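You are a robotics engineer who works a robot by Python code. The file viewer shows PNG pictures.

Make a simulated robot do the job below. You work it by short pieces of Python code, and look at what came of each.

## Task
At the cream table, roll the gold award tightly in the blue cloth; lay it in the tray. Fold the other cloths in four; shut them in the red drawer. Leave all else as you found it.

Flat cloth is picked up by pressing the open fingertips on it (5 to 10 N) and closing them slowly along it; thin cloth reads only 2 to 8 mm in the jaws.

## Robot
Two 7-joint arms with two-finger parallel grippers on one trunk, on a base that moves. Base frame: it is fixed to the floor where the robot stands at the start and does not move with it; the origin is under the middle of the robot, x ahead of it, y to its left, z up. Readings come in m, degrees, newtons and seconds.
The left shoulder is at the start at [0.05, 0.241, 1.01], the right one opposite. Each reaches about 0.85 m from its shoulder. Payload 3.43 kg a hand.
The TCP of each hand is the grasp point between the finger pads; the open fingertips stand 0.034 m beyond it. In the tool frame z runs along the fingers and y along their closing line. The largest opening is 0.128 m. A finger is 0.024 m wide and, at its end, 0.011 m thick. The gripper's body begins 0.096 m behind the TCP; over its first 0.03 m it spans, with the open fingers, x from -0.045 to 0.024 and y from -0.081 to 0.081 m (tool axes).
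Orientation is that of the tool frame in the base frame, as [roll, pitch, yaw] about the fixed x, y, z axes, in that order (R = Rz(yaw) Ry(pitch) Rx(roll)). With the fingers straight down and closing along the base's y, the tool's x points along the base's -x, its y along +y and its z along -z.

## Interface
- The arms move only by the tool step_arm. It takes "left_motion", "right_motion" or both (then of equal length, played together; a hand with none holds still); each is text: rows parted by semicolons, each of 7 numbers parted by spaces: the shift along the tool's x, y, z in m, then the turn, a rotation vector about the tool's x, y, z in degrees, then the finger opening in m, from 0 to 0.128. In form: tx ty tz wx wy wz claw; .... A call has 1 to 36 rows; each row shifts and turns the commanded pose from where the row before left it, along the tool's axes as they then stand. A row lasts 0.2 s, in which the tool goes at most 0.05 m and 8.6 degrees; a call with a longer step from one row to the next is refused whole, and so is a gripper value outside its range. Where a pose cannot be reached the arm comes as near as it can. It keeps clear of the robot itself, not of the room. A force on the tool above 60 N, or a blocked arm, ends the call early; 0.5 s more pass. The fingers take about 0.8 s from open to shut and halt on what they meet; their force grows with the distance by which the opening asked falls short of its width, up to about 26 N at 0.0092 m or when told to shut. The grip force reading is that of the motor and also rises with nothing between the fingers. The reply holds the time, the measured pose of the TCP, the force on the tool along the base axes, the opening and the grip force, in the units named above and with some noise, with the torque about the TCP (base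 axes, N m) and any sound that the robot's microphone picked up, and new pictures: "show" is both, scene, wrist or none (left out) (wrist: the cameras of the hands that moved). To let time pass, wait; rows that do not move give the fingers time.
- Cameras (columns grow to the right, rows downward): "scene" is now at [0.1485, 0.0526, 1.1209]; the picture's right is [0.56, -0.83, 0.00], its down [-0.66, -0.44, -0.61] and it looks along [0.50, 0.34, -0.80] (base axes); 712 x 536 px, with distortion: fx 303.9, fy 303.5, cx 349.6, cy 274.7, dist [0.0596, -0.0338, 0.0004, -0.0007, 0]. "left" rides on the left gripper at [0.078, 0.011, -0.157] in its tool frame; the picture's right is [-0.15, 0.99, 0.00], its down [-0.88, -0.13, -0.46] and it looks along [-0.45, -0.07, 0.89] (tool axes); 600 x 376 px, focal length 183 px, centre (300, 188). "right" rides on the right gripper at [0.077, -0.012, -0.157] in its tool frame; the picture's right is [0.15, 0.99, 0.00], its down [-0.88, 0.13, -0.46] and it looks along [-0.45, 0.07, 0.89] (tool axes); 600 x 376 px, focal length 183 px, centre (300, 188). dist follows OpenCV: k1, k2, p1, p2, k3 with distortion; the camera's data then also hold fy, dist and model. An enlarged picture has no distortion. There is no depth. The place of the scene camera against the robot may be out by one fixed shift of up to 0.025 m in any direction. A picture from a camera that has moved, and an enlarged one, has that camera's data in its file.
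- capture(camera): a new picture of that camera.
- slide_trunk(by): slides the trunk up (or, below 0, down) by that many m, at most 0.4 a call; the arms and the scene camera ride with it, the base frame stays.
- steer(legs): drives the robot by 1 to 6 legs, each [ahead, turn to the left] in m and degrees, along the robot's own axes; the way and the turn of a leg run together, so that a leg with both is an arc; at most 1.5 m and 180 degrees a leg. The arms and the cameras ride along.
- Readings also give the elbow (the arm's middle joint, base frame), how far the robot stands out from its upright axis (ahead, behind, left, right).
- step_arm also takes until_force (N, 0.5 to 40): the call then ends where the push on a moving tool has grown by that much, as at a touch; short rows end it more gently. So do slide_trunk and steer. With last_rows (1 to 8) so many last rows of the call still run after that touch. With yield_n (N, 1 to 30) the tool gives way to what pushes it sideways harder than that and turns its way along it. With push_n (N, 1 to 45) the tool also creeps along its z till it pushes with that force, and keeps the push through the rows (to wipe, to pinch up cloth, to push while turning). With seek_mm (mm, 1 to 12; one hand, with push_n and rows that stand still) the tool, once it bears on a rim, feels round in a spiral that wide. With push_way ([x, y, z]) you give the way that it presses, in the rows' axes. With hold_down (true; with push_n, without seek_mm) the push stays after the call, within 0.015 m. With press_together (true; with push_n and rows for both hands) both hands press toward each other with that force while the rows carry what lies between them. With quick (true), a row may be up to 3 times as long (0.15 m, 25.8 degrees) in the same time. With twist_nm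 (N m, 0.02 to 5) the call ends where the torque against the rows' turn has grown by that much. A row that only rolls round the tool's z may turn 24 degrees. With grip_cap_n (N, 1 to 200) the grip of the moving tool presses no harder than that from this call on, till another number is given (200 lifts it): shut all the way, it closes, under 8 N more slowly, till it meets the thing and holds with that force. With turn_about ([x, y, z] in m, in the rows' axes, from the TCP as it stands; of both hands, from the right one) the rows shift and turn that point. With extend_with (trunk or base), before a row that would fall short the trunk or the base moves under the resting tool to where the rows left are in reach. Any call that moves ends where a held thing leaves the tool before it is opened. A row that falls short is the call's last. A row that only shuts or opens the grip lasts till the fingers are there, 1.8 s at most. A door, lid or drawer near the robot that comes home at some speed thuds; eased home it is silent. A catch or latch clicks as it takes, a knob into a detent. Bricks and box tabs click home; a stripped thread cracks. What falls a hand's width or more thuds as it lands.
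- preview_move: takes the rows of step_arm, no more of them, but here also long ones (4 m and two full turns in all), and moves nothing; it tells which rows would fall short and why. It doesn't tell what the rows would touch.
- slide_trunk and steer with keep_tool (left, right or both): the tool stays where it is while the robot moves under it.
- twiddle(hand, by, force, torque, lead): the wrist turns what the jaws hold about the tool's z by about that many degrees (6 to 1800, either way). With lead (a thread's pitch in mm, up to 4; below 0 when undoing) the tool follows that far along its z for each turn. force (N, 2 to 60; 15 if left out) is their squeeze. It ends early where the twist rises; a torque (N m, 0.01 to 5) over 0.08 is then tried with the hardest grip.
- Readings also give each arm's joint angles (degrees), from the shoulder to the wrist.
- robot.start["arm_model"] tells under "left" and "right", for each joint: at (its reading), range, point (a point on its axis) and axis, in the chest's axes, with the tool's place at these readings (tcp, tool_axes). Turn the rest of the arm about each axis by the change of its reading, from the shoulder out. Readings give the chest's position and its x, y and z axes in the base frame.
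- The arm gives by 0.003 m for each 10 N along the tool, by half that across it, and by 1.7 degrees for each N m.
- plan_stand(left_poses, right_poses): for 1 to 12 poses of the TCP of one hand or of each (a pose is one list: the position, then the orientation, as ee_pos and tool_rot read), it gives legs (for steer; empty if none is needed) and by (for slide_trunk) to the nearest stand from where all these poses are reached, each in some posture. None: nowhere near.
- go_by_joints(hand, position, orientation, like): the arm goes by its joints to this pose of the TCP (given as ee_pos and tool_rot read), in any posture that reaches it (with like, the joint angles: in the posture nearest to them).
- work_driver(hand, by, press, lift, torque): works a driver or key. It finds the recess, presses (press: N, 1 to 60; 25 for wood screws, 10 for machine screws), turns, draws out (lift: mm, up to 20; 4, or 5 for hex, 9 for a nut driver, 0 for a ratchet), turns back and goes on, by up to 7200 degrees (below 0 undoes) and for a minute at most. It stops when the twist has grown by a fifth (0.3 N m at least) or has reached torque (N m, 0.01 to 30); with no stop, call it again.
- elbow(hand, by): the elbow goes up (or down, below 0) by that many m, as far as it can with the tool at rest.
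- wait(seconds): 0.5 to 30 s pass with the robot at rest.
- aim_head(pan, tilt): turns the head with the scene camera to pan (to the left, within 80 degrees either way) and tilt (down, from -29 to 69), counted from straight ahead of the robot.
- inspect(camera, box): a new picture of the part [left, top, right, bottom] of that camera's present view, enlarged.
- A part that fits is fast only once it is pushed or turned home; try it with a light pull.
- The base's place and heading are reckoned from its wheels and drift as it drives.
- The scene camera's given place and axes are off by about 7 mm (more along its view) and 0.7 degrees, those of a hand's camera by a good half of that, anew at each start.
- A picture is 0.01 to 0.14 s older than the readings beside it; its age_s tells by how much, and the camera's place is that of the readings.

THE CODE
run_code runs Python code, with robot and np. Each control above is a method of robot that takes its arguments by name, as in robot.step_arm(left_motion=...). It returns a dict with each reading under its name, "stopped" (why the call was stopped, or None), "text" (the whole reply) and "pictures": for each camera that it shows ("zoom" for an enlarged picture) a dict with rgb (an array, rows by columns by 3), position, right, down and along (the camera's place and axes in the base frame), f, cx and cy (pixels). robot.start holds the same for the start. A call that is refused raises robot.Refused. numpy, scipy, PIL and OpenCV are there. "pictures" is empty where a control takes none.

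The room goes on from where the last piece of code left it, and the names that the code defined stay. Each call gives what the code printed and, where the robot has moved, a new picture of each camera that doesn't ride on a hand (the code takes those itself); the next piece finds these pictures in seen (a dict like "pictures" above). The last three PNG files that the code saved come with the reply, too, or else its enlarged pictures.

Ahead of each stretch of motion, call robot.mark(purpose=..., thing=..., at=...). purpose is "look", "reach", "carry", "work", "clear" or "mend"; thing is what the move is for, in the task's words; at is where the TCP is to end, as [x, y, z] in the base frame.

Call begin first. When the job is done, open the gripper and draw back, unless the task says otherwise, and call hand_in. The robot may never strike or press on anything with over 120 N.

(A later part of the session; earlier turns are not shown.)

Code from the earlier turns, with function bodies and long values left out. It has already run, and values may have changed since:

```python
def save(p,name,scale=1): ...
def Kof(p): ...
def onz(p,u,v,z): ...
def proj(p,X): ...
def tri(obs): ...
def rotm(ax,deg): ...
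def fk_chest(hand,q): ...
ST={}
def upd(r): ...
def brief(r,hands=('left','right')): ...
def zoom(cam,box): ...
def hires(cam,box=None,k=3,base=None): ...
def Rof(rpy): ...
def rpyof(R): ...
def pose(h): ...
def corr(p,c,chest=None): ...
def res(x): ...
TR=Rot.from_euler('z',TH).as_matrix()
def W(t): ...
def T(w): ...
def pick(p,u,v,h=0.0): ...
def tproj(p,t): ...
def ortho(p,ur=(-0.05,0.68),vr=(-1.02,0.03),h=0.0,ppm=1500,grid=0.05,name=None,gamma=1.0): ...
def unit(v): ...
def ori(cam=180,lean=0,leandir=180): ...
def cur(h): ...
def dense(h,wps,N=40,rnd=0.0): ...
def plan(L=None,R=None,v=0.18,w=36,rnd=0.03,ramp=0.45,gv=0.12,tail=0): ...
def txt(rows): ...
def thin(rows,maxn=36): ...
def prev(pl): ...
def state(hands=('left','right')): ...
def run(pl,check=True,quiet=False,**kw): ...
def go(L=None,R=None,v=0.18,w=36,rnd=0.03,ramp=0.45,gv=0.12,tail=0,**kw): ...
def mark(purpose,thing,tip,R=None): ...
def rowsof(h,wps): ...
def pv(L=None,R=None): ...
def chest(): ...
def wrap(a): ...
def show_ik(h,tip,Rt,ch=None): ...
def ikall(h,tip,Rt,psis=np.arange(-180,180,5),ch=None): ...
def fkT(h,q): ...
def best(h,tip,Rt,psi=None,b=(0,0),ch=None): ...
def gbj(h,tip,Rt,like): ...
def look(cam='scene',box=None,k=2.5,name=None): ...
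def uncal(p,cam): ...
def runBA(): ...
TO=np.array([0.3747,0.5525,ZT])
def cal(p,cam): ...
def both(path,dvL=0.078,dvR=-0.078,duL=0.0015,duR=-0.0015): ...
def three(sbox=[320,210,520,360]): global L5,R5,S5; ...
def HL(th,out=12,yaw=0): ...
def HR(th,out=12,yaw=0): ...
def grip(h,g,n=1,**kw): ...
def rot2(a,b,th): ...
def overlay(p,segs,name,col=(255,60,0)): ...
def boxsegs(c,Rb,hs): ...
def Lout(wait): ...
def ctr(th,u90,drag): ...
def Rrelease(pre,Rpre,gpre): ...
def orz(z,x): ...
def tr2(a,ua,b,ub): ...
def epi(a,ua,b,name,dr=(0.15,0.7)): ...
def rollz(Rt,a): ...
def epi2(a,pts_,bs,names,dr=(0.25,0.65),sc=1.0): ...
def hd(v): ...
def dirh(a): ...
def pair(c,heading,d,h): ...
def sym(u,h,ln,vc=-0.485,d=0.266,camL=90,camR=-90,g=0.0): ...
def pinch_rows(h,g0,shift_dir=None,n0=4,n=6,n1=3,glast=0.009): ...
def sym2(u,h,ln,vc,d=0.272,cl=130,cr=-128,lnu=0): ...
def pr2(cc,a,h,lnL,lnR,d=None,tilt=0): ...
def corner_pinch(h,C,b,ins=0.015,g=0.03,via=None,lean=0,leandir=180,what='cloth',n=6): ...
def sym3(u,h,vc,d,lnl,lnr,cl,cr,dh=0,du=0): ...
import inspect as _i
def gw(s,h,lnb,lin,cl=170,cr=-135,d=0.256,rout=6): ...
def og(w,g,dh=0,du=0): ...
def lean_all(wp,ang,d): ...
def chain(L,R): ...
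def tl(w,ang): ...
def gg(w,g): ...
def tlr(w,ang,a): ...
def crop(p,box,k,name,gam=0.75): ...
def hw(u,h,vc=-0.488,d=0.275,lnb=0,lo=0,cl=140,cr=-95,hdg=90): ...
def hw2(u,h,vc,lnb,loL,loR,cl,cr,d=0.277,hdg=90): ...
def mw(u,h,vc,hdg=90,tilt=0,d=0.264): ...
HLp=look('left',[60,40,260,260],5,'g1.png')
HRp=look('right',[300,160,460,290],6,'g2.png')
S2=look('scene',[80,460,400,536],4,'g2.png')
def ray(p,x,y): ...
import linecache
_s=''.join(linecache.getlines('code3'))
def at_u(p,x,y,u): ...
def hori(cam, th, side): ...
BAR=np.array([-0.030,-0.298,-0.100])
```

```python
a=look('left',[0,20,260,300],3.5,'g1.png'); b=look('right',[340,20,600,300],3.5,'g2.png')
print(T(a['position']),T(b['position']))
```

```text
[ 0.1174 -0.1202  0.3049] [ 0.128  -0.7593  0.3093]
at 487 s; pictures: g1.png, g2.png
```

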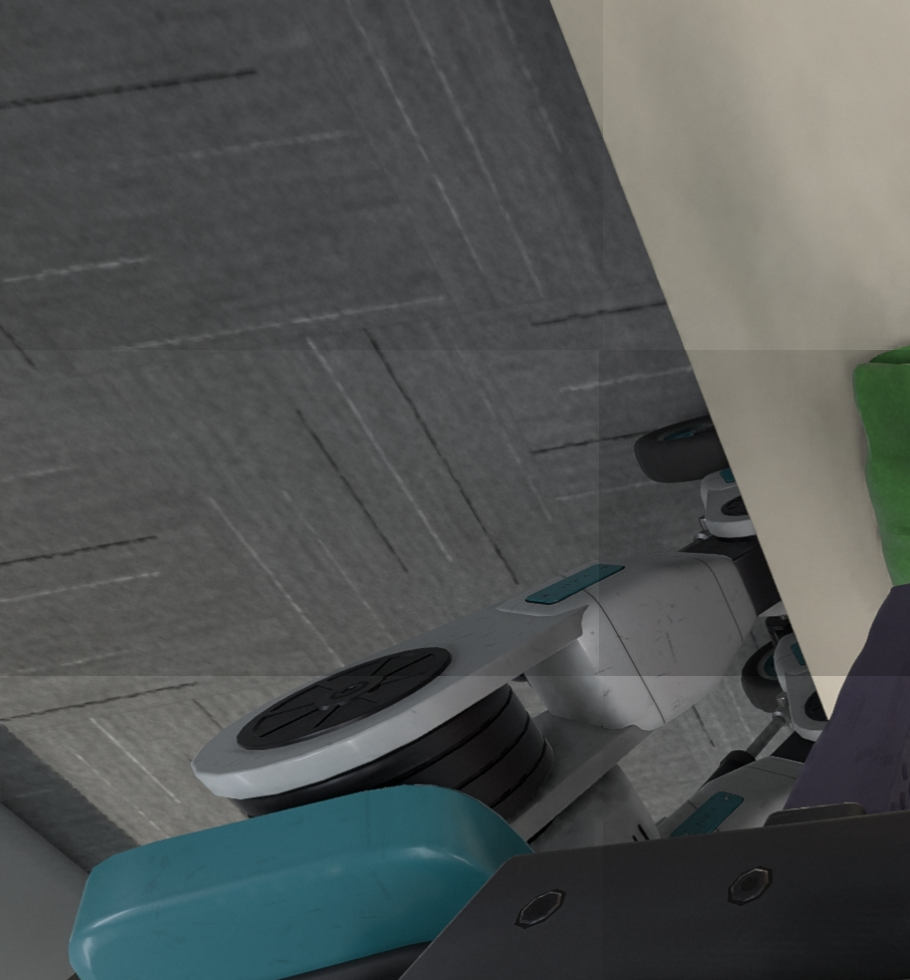

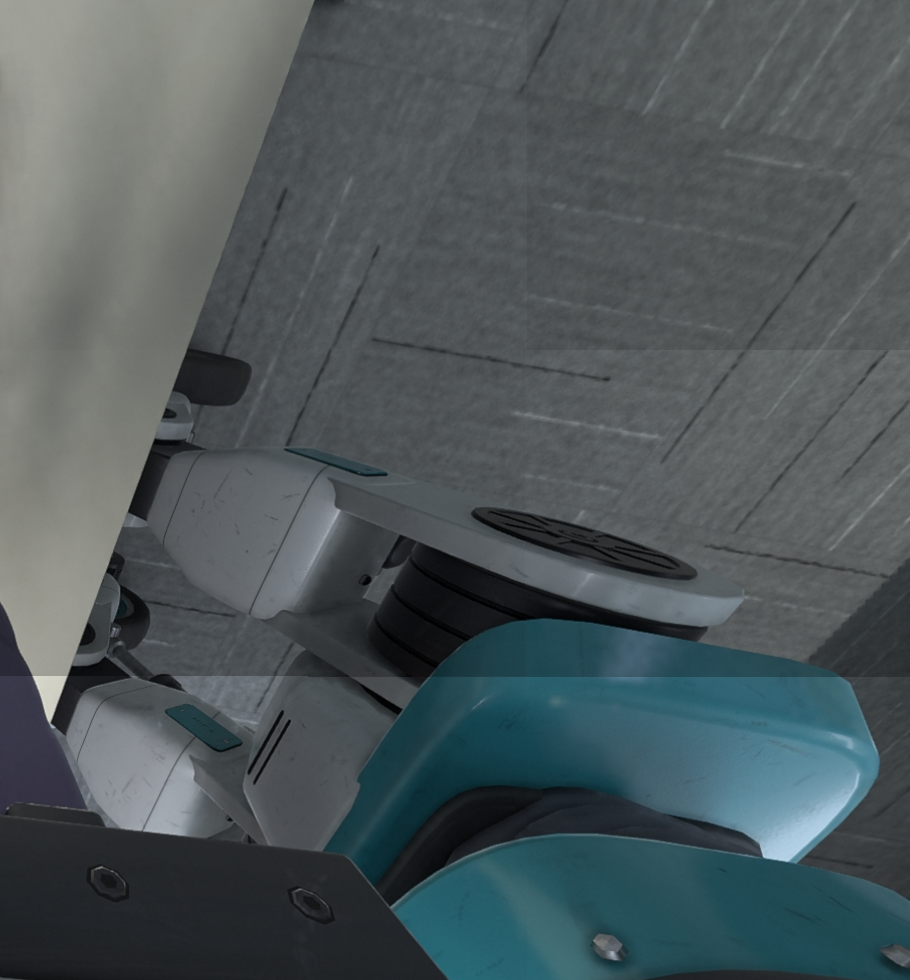

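```python
print('thigh seam upper',tr2(a,(585,591),HLp,(250,375)),tr2(a,(664,722),HLp,(482,697)))
print('thigh seam lower',tr2(a,(697,557),HLp,(548,363)),tr2(a,(753,627),HLp,(648,555)))
B=0.26; sh=np.array([B,0,0])
def S(w): return [(np.array(t,float)+sh,R_,g) for t,R_,g in w]
# green by L, trailing along v toward the middle
Lg=[([0.09,-0.215,0.05],ori(90,6,180),0.04),([0.09,-0.215,0.003],ori(90,6,180),0.04),([0.12,-0.215,0.17],ori(90,6,180),0),([-0.10,-0.14,0.15],ori(20,0),0),([-0.10,-0.135,0.0],ori(0,8,-90),0),([-0.10,-0.20,-0.07],ori(0,15,-90),0),([-0.10,-0.28,-0.13],ori(0,15,-90),0)]
print('green v',chain(S(Lg),None)[:300])
Lg2=Lg[:3]+[([-0.03,-0.205,0.16],ori(90,0),0),([-0.035,-0.205,0.0],ori(90,10,180),0),([-0.11,-0.205,-0.07],ori(90,12,180),0),([-0.18,-0.205,-0.13],ori(90,10,180),0)]
print('green u',chain(S(Lg2),None)[:300])
Rp_=[([0.115,-0.745,0.05],ori(-90,8,180),0.04),([0.115,-0.745,0.003],ori(-90,8,180),0.04),([0.12,-0.72,0.17],ori(-90,8,180),0)]
Rv=Rp_+[([-0.10,-0.47,0.15],ori(-20,0),0),([-0.10,-0.46,0.0],ori(0,5,90),0),([-0.10,-0.39,-0.07],ori(0,10,90),0),([-0.10,-0.315,-0.13],ori(0,10,90),0)]
print('pink v',chain(None,S(Rv))[:300])
Ru=Rp_+[([-0.03,-0.39,0.16],ori(-90,0),0),([-0.035,-0.39,0.0],ori(-90,10,180),0),([-0.11,-0.39,-0.07],ori(-90,12,180),0),([-0.18,-0.39,-0.13],ori(-90,10,180),0)]
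print('pink u',chain(None,S(Ru))[:300])
```

```text
thigh seam upper (array([-0.2026, -0.2941, -0.1776]), 0.001) (array([-0.1858, -0.412 , -0.1589]), 0.0001)
thigh seam lower (array([-0.1511, -0.3128, -0.2604]), 0.0037) (array([-0.1597, -0.4134, -0.3075]), 0.0053)
green v every row is in reach
green u every row is in reach
pink v right hand would fall short: row 7 (row 7: the arm would meet the robot's body; short by 0.084 m and 0.0 degrees; no clear posture reaches the last pose from here; it does with the tool turned by [29.0, 7.0, 0.0] degrees about the base axes; with extend_with the robot looks for a place from which th
pink u every row is in reach
at 487 s; pictures: scene
```

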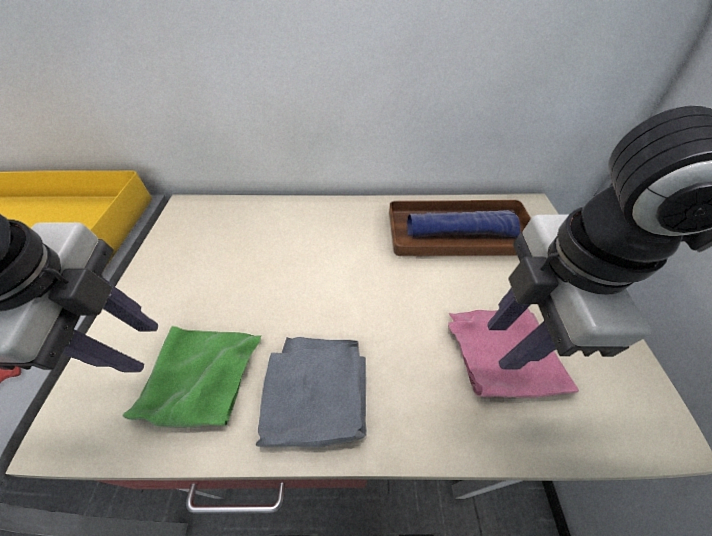

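```python
S0=look('scene',None,2,None)
mark('reach','red drawer',[-0.13,-0.20,0.12],ori(90,8,180))
r=upd(robot.steer(legs=[[-0.26,0]])); print(r['stopped'],ST['robot x, y, heading'],ST['chest position']); state()
S3=look('scene',None,2,'g1.png')
```

```text
None [-0.0061, -0.034, 13.0] [-0.0042, -0.0301, 1.1515]
 left: tip [-0.133  -0.2004  0.12  ] z [ 0.14 -0.   -0.99] x [-0.01  1.   -0.  ] F [ 1.4 -1.4 -1.3] w 0.043 gf 0.1 q [102.5, 72.6, -99.9, 132.3, 87.5, -84.9, -30.5] elb [-0.34  0.05  0.39]
 right: tip [-0.1317 -0.6813  0.1203] z [ 0.07  0.   -1.  ] x [ 0. -1.  0.] F [-0.  -0.5 -1. ] w 0.0423 gf 0.1 q [82.1, 53.8, -77.0, 129.0, 86.7, -97.0, -15.4] elb [-0.24 -0.96  0.35]
at 489 s; pictures: scene, g1.png
```

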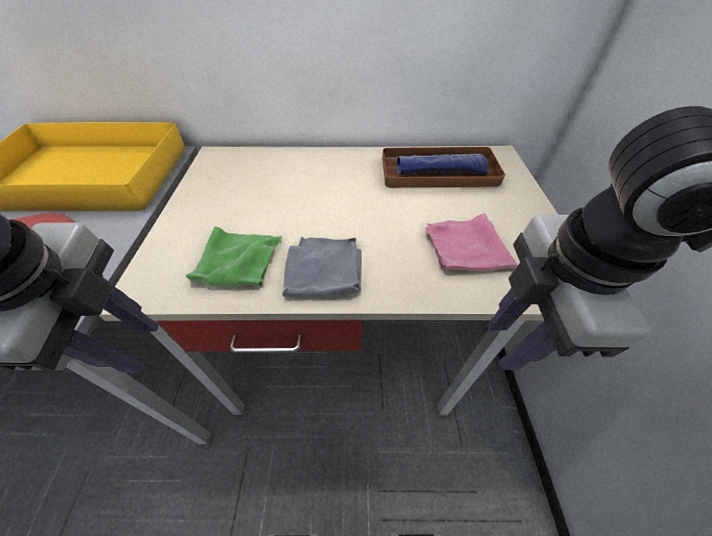

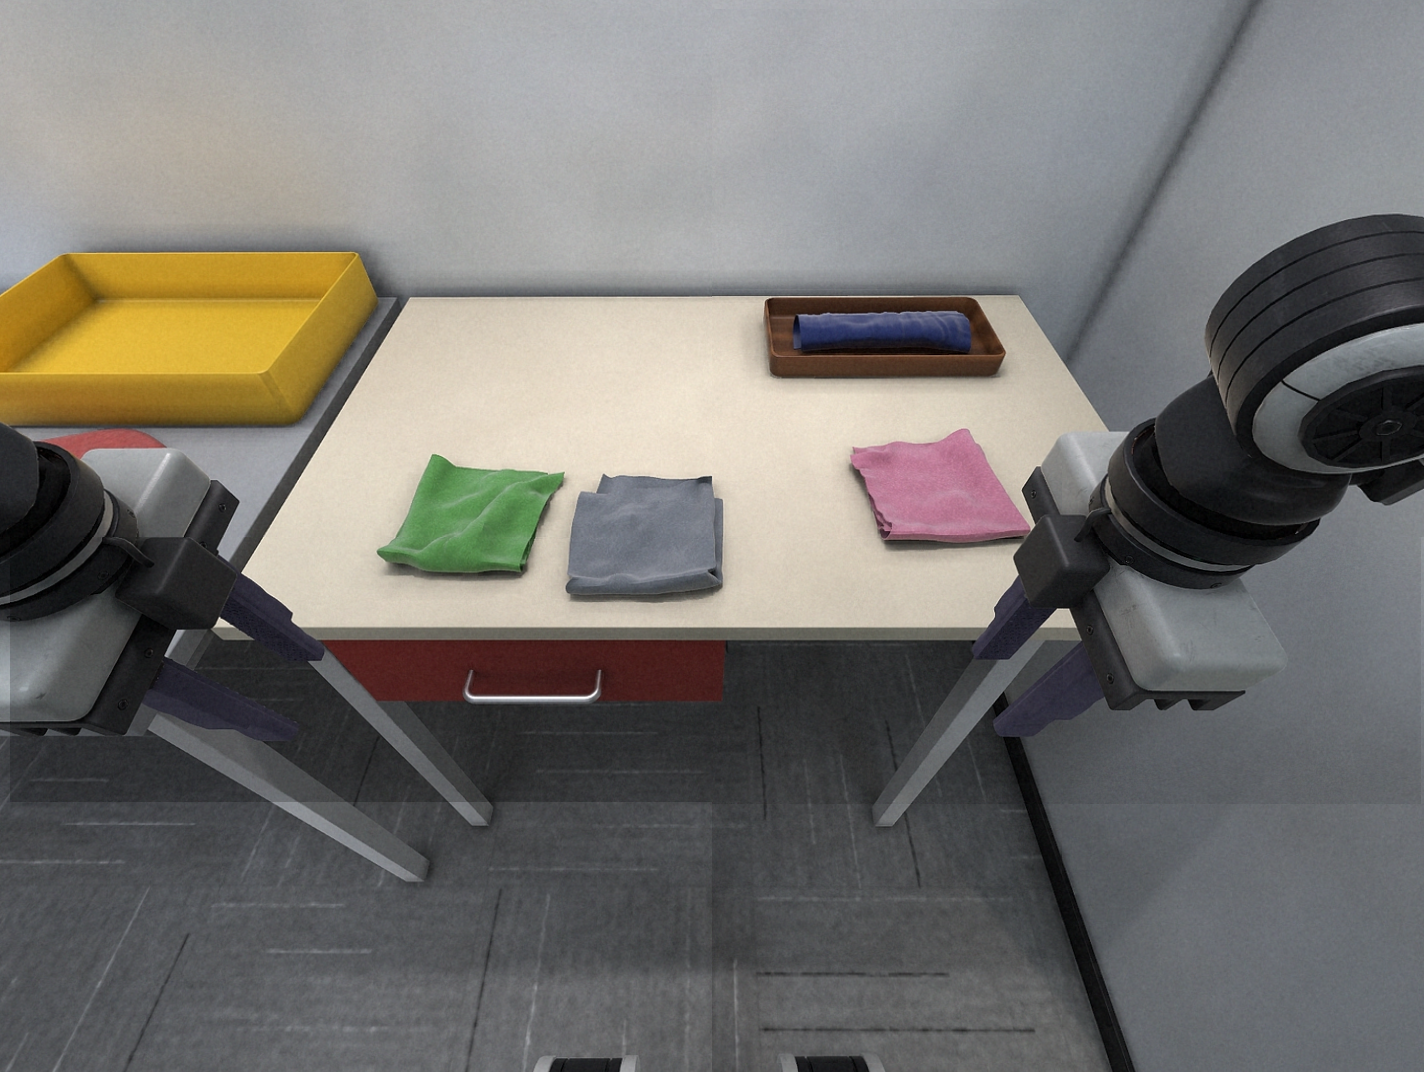

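```python
S4=look('scene',[90,280,400,370],4,'g1.png')
Lh=look('left',[200,60,520,260],3.5,'g2.png')
print('back corners',pick(S3,411,297,0),pick(S3,1020,295,0),'front',pick(S3,500,627,0),pick(S3,900,626,0),pick(S3,1070,626,0),'left edge',pick(S3,245,568,0))
save(S0,'g3.png')
```

```text
back corners [ 0.6301 -0.0035  0.    ] [ 0.6289 -0.9965  0.    ] front [-0.0045 -0.284   0.    ] [-0.0038 -0.67    0.    ] [-0.0039 -0.8332 -0.    ] left edge [ 0.0683 -0.0014 -0.    ]
at 489 s; pictures: g1.png, g2.png, g3.png
```

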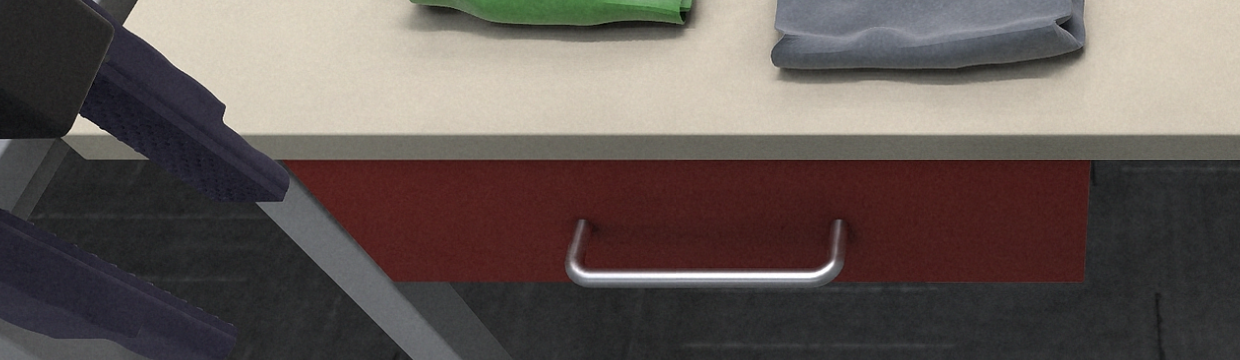

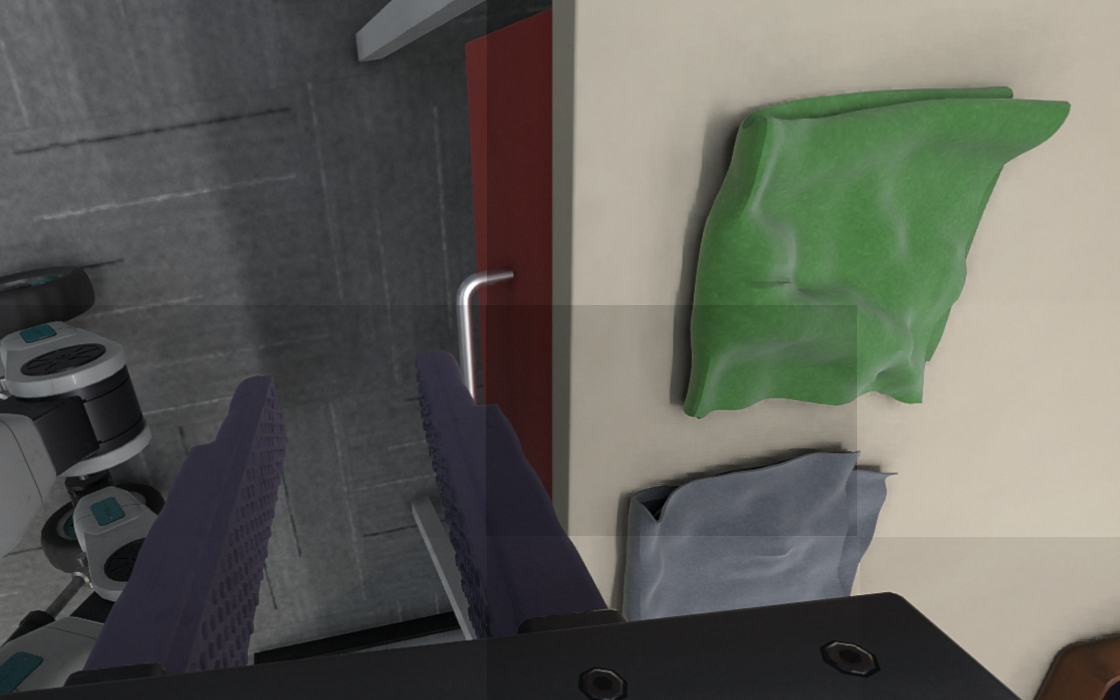

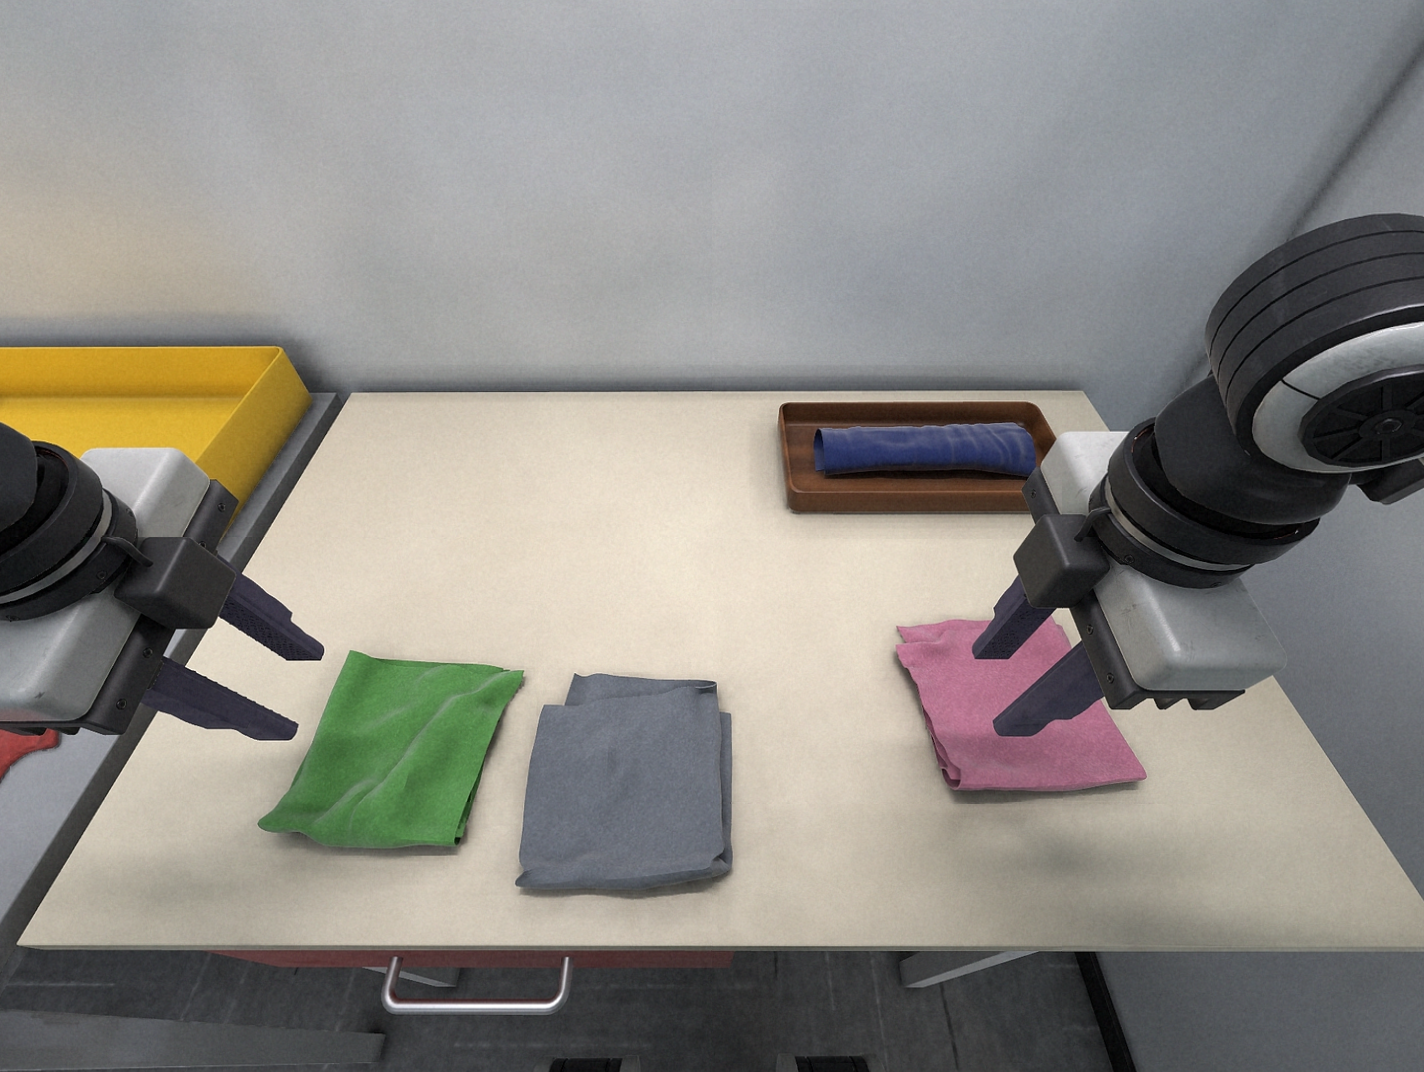

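```python
print('before',pick(S0,351,393,0),pick(S0,1084,391,0),pick(S0,18,944,0),pick(S0,900,946,0))
print('left bend',tr2(S4,(577,272),Lh,(468,289)),'root',tr2(S4,(582,220),Lh,(513,274)))
print('edge L cam',pick(Lh,574,100,0),pick(Lh,569,500,0),'edge scene',pick(S4,700,134,0))
print('bar',[pick(S4,700,y,-0.1).round(4) for y in (270,279,288)],[pick(Lh,x,340,-0.1).round(4) for x in (459,466,473)])
print('panel bottom',tr2(S2,(238,93),Lh,(466,44)),at_u(S4,1084,282,0.0),at_u(S4,1090,160,0.0),at_u(S4,700,160,-0.004))
```

```text
before [ 0.6333 -0.0008  0.    ] [ 0.6309 -0.9959  0.    ] [-0.0007 -0.0009  0.    ] [-0.002  -0.6142  0.    ]
left bend (array([-0.0289, -0.2311, -0.096 ]), 0.0007) root (array([ 0.0012, -0.2266, -0.0951]), 0.0005)
edge L cam [-0.0034 -0.1305  0.    ] [-0.0031 -0.3403  0.    ] edge scene [-0.0046 -0.313   0.    ]
bar [array([-0.0265, -0.295 , -0.1   ]), array([-0.0317, -0.2959, -0.1   ]), array([-0.0369, -0.2969, -0.1   ])] [array([-0.0352, -0.2656, -0.1   ]), array([-0.0304, -0.2665, -0.1   ]), array([-0.0256, -0.2674, -0.1   ])]
panel bottom (array([ 0.0013, -0.0926, -0.1667]), 0.0002) [ 0.     -0.5026 -0.1696] [ 0.     -0.5024 -0.0318] [-0.004  -0.3074 -0.0249]
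at 489 s; pictures: none, as the robot has not moved
```

```python
TO=TO+TR@np.array([-0.003,-0.001,0])
BAR=np.array([-0.0285,-0.298,-0.098])
Rh=hori(90,26,15); TH=BAR+0.016*Rh[:,2]; print(Rh.round(2),TH)
mark('reach','red drawer',TH,Rh)
La=[(TH-0.12*Rh[:,2],Rh,0.024),(TH-0.045*Rh[:,2],Rh,0.022)]
tR,RR=cur('right')
r=go(La,v=[0.17,0.12],w=36)
Lh=look('left',[240,100,380,220],6,'g2.png')
```

```text
[[ 0.11  0.9   0.42]
 [ 0.97 -0.   -0.26]
 [-0.23  0.44 -0.87]] [-0.0217 -0.3021 -0.1119]
t=491.1 rows=10 stopped=None ["left joints allow a turn about the tool's z of: [190.0, -270.0]"]
 left: tip [-0.0408 -0.2904 -0.073 ] z [ 0.42 -0.26 -0.87] x [ 0.11  0.97 -0.23] F [-0.4 -0.6  0.6] w 0.0238 gf 0.1 q [70.8, 58.2, -109.8, 115.7, 37.6, -40.7, -11.9] elb [-0.28  0.01  0.31]
at 491 s; pictures: scene, g2.png
```

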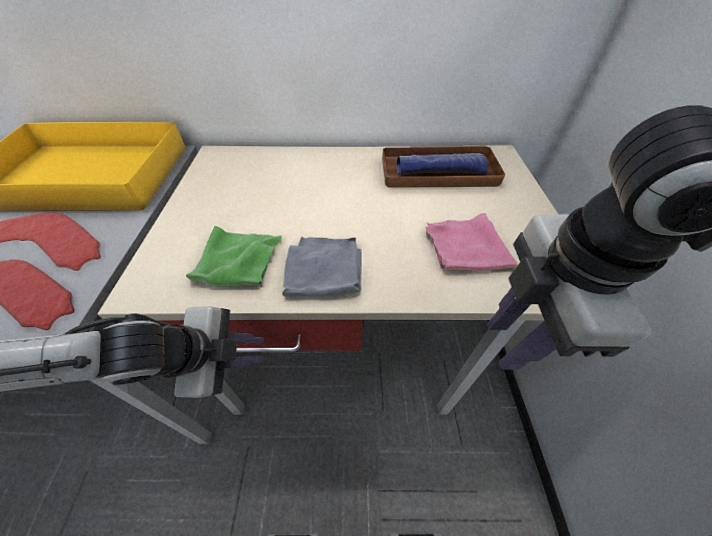

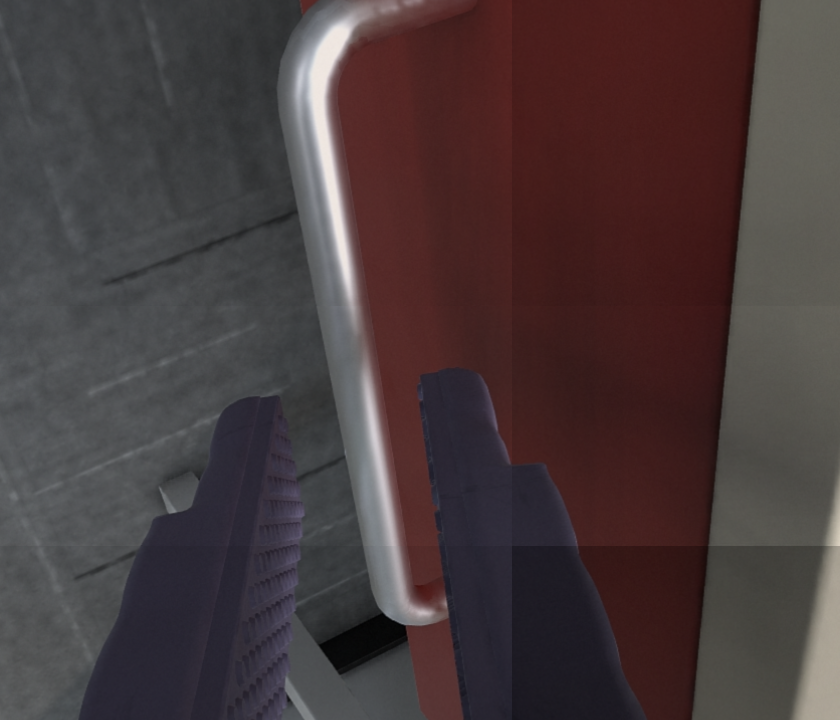

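```python
b1=pick(Lh,351,330,-0.098); b2=pick(Lh,310,120,-0.098); b3=pick(Lh,390,560,-0.098); print(b1,b2,b3)
du=np.mean([b1[0],b2[0],b3[0]])-BAR[0]; print(du)
if abs(du)<0.004:
    TH=TH+[du,0,0]
    mark('reach','red drawer',TH,Rh)
    r=go([(TH,Rh,0.022)],v=0.07,quiet=False)
    r=grip('left',0.0)
    state(['left'])
```

```text
[-0.0263 -0.2835 -0.098 ] [-0.0272 -0.2409 -0.098 ] [-0.0264 -0.3473 -0.098 ]
0.0018577361079175
t=492.6 rows=6 stopped=None ["left joints allow a turn about the tool's z of: [200.0, -270.0]"]
 left: tip [-0.0208 -0.3023 -0.112 ] z [ 0.42 -0.26 -0.87] x [ 0.11  0.97 -0.23] F [ 0.8 -0.6  1.5] w 0.0238 gf 0.1 q [66.5, 51.6, -109.1, 106.3, 35.5, -37.3, -10.9] elb [-0.26 -0.01  0.28]
grip left None 0.0098 26.3 [ 0.4 -0.6  1. ]
 left: tip [-0.021  -0.3026 -0.112 ] z [ 0.42 -0.26 -0.87] x [ 0.11  0.96 -0.24] F [ 0.4 -0.6  1. ] w 0.0098 gf 26.3 q [66.5, 51.7, -109.2, 106.2, 35.8, -37.0, -11.1] elb [-0.26 -0.01  0.28]
at 493 s; pictures: scene
```

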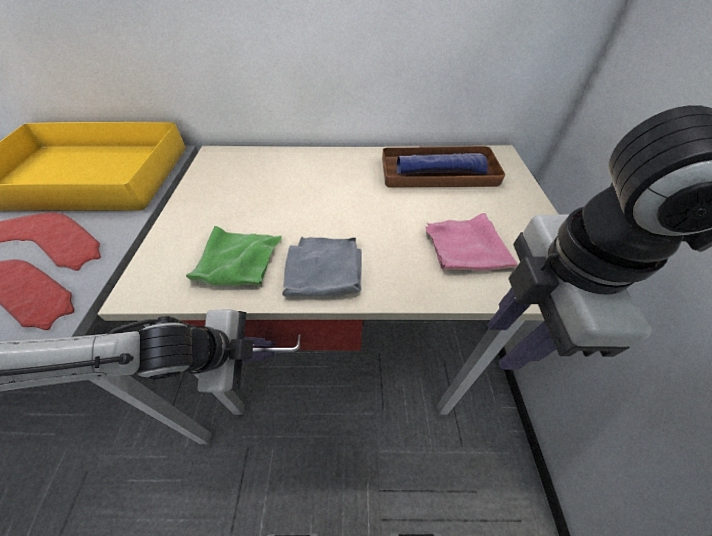

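```python
t0,R0=cur('left'); TH0=t0.copy()
mark('work','red drawer',t0+[-0.15,0,0],R0)
r=go([(t0+[-0.15,0,0],R0,0.0)],v=0.07,ramp=0.8,yield_n=12)
D1=look('scene',[100,290,420,470],3.5,'g1.png')
```

```text
t=496.7 rows=15 stopped=None ["left joints allow a turn about the tool's z of: [200.0, -270.0]"]
 left: tip [-0.1625 -0.3023 -0.1117] z [ 0.44 -0.26 -0.86] x [ 0.11  0.97 -0.23] F [14.8 -3.9  0. ] w 0.0098 gf 26.4 q [48.6, 63.5, -107.0, 129.0, 5.5, -48.7, 5.1] elb [-0.34  0.03  0.26]
at 497 s; pictures: scene, g1.png
```

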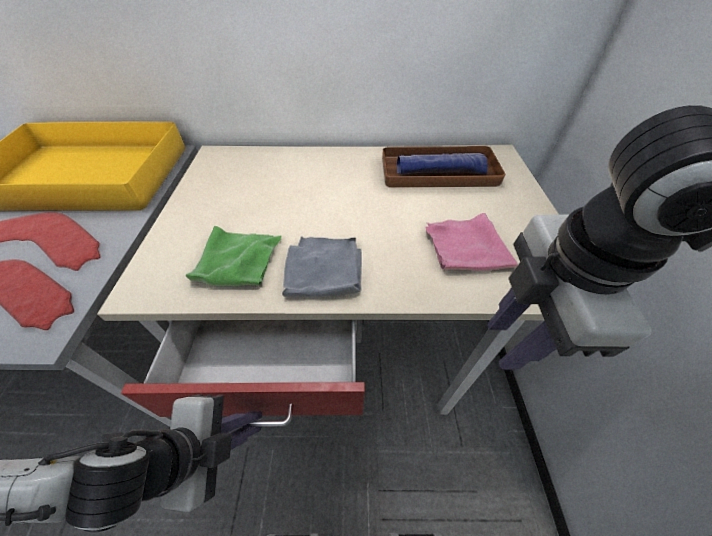

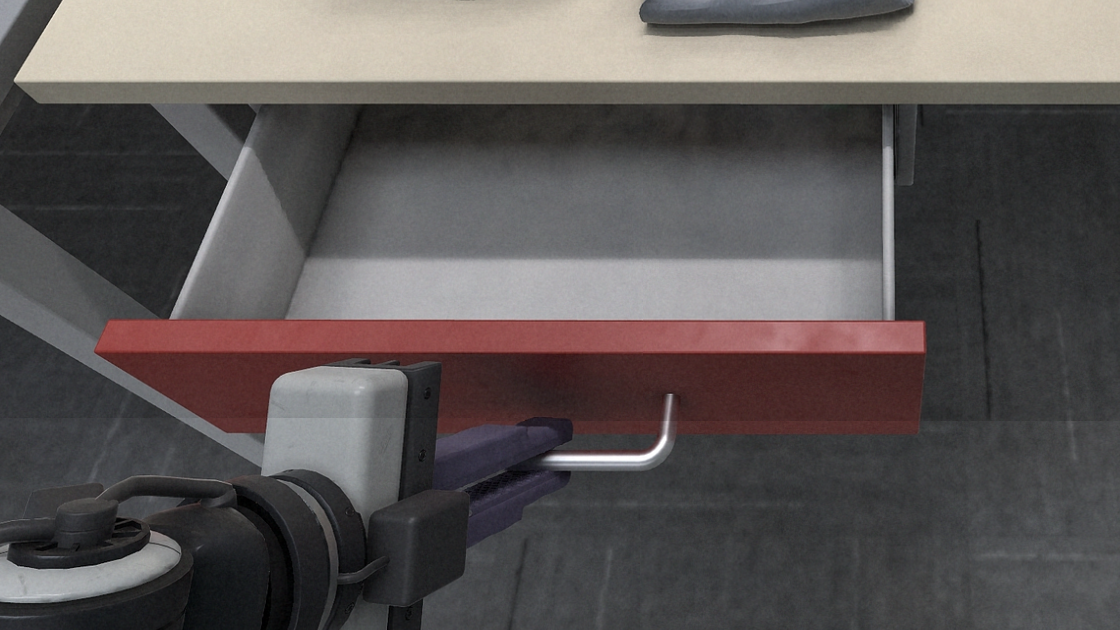

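```python
t0,R0=cur('left')
tgt=np.array([TH0[0]-0.272,t0[1],t0[2]])
mark('work','red drawer',tgt,Rh)
r=go([(tgt,Rh,0.0)],v=0.06,ramp=0.4,until_force=14)
D2p=look('scene',[60,290,420,536],3.2,'g1.png')
```

```text
t=502.4 rows=13 stopped=None ["left joints allow a turn about the tool's z of: [70.0, -10.0]"]
 left: tip [-0.2932 -0.3021 -0.1116] z [ 0.43 -0.26 -0.87] x [ 0.11  0.97 -0.23] F [14.9 -7.8 -4. ] w 0.0098 gf 26.2 q [30.5, 68.2, -113.8, 139.1, -23.1, -58.2, 16.4] elb [-0.39  0.04  0.25]
at 502 s; pictures: scene, g1.png
```

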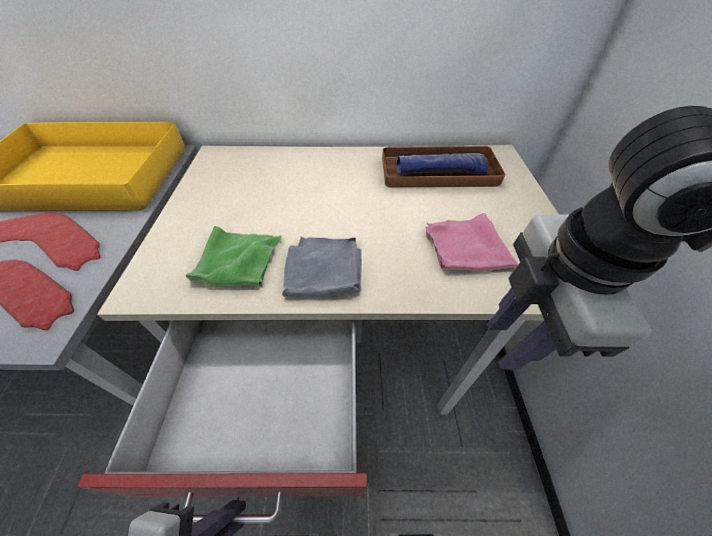

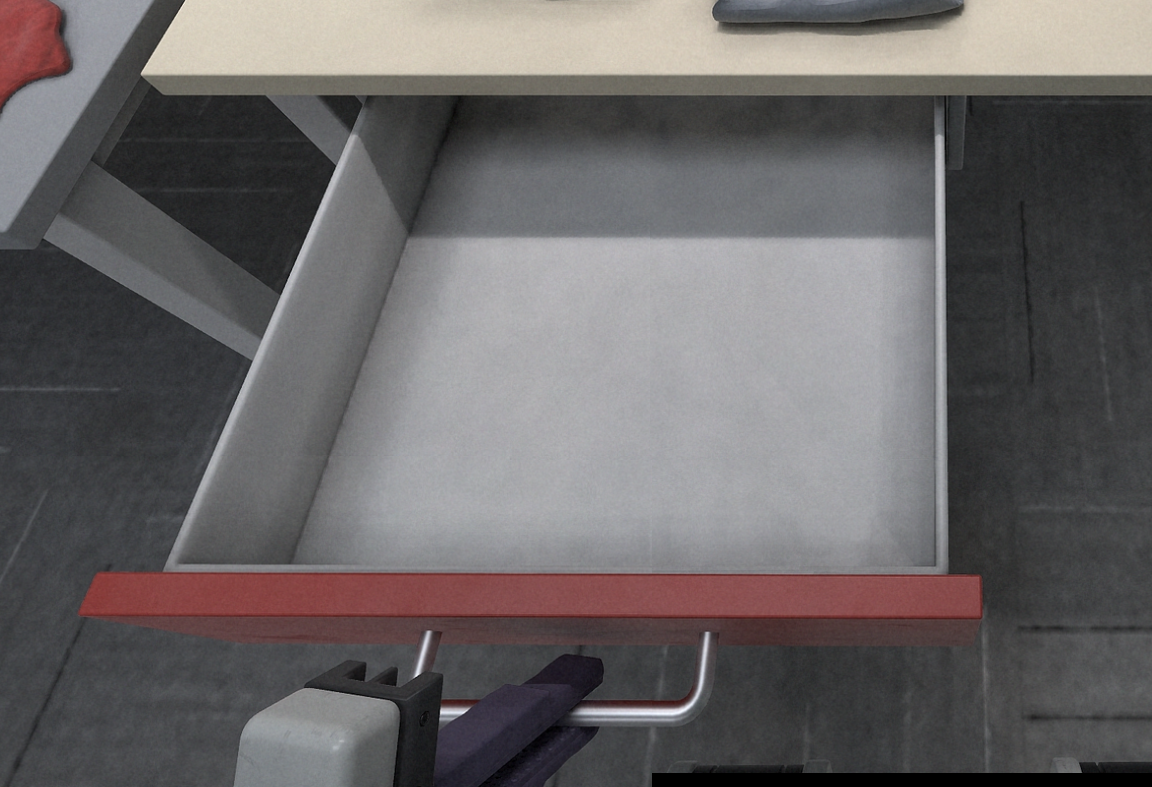

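```python
Rv_=look('right',[160,100,460,300],3.5,'g2.png'); Lv_=look('left',[220,0,600,300],2.6,'g3.png')
print('panel top',[at_u(D2p,x,y,-0.269) for x,y in((80,615),(983,617))])
for h in (-0.04,-0.05,-0.06):
    print(h,'inner wall top L',pick(D2p,178,565,h).round(3),pick(D2p,360,135,h).round(3),'R',pick(D2p,936,566,h).round(3),pick(D2p,935,100,h).round(3),'outer',pick(D2p,163,572,h).round(3),pick(D2p,948,572,h).round(3))
for h in (-0.14,-0.15,-0.16):
    print(h,'floor L',pick(D2p,292,565,h).round(3),pick(D2p,408,237,h).round(3),pick(D2p,458,98,h).round(3))
```

```text
panel top [array([-0.269 , -0.0879, -0.0366]), array([-0.269 , -0.5016, -0.0365])]
-0.04 inner wall top L [-0.249 -0.121 -0.04 ] [-0.02  -0.122 -0.04 ] R [-0.249 -0.48  -0.04 ] [ 0.005 -0.481 -0.04 ] outer [-0.252 -0.115 -0.04 ] [-0.251 -0.486 -0.04 ]
-0.05 inner wall top L [-0.248 -0.114 -0.05 ] [-0.015 -0.115 -0.05 ] R [-0.247 -0.48  -0.05 ] [ 0.011 -0.481 -0.05 ] outer [-0.251 -0.109 -0.05 ] [-0.25  -0.486 -0.05 ]
-0.06 inner wall top L [-0.246 -0.108 -0.06 ] [-0.009 -0.109 -0.06 ] R [-0.246 -0.48  -0.06 ] [ 0.017 -0.481 -0.06 ] outer [-0.249 -0.102 -0.06 ] [-0.249 -0.486 -0.06 ]
-0.14 floor L [-0.236 -0.119 -0.14 ] [-0.044 -0.118 -0.14 ] [ 0.067 -0.118 -0.14 ]
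-0.15 floor L [-0.235 -0.113 -0.15 ] [-0.039 -0.113 -0.15 ] [ 0.073 -0.113 -0.15 ]
-0.16 floor L [-0.234 -0.108 -0.16 ] [-0.035 -0.107 -0.16 ] [ 0.079 -0.107 -0.16 ]
at 502 s; pictures: g2.png, g3.png
```

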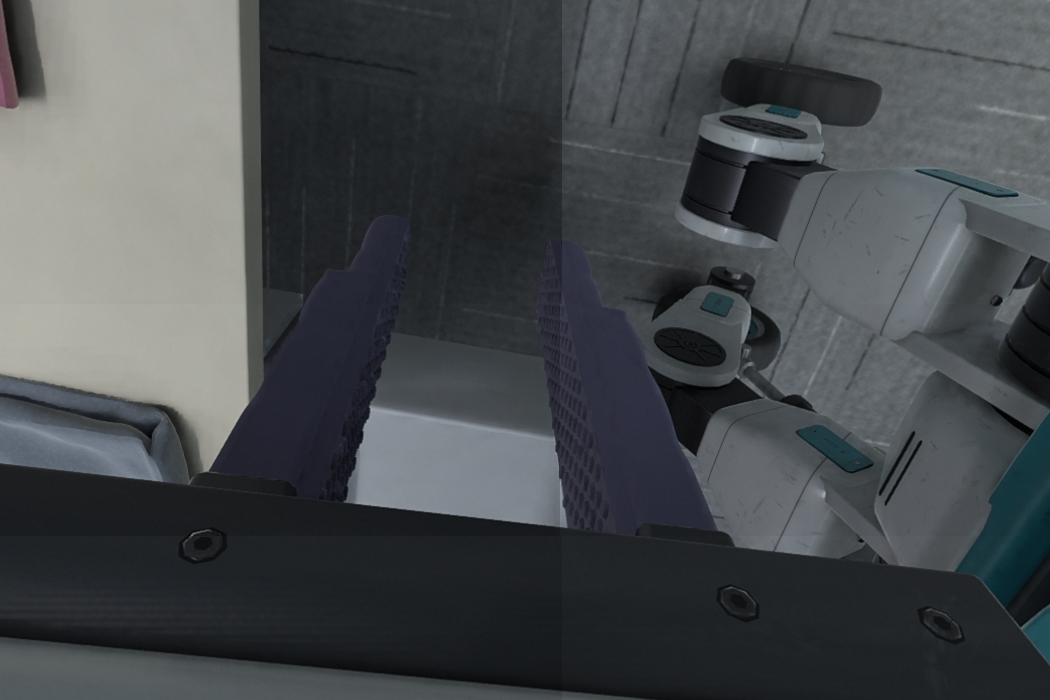

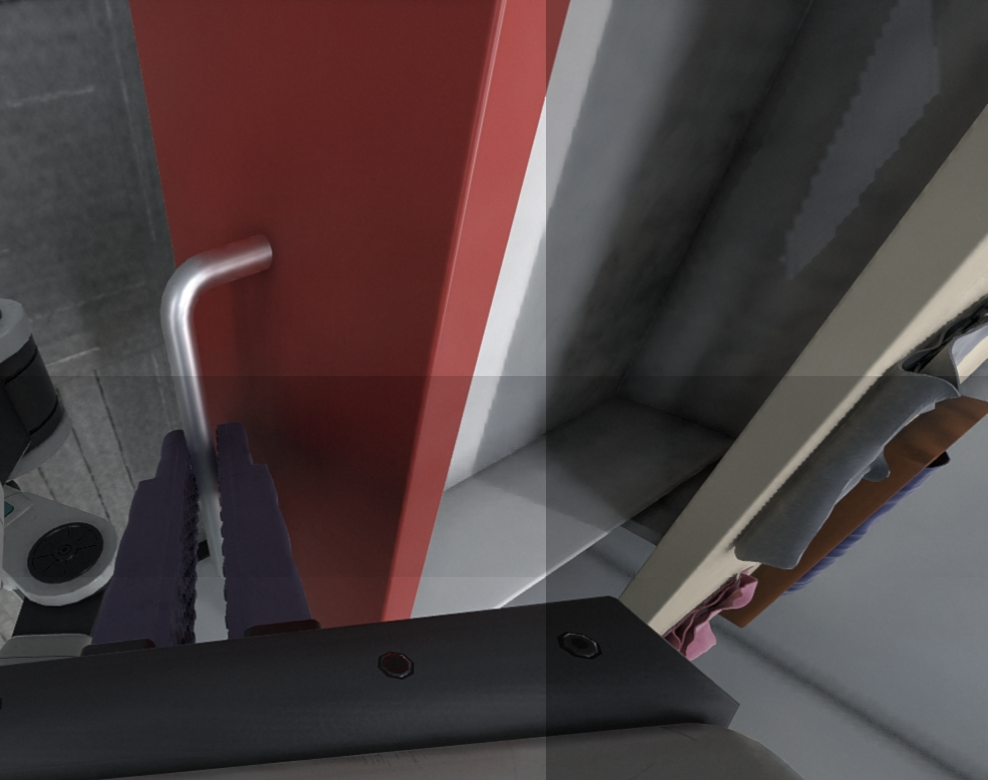

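```python
def at_v(p,x,y,v):
    a=pick(p,x,y,0.0); d=pick(p,x,y,-0.1)-a; s=(v-a[1])/d[1]; return (a+d*s).round(4)
print('floor',at_v(Lv_,445,492,-0.480),at_v(Lv_,620,395,-0.480),'top',at_v(Lv_,500,606,-0.480),at_v(Lv_,700,470,-0.480))
print('R cam wall top',at_v(Rv_,450,418,-0.486),'bottom',at_v(Rv_,450,343,-0.486))
C1=look('scene',[170,200,540,320],4,'g1.png')
ortho(C1,(0.0,0.30),(-0.86,-0.10),0.008,2000,0.05,'g2.png')
ortho(Rv_,(0.0,0.30),(-0.86,-0.10),0.008,2000,0.05,None)
Rv2=look('right',[40,0,260,160],5,'g3.png')
```

```text
floor [-0.0679 -0.48   -0.148 ] [ 0.1638 -0.48   -0.1464] top [-0.1256 -0.48   -0.0508] [ 0.1037 -0.48   -0.0506]
R cam wall top [-0.1208 -0.486  -0.0564] bottom [-0.1085 -0.486  -0.1589]
at 502 s; pictures: g1.png, g2.png, g3.png
```

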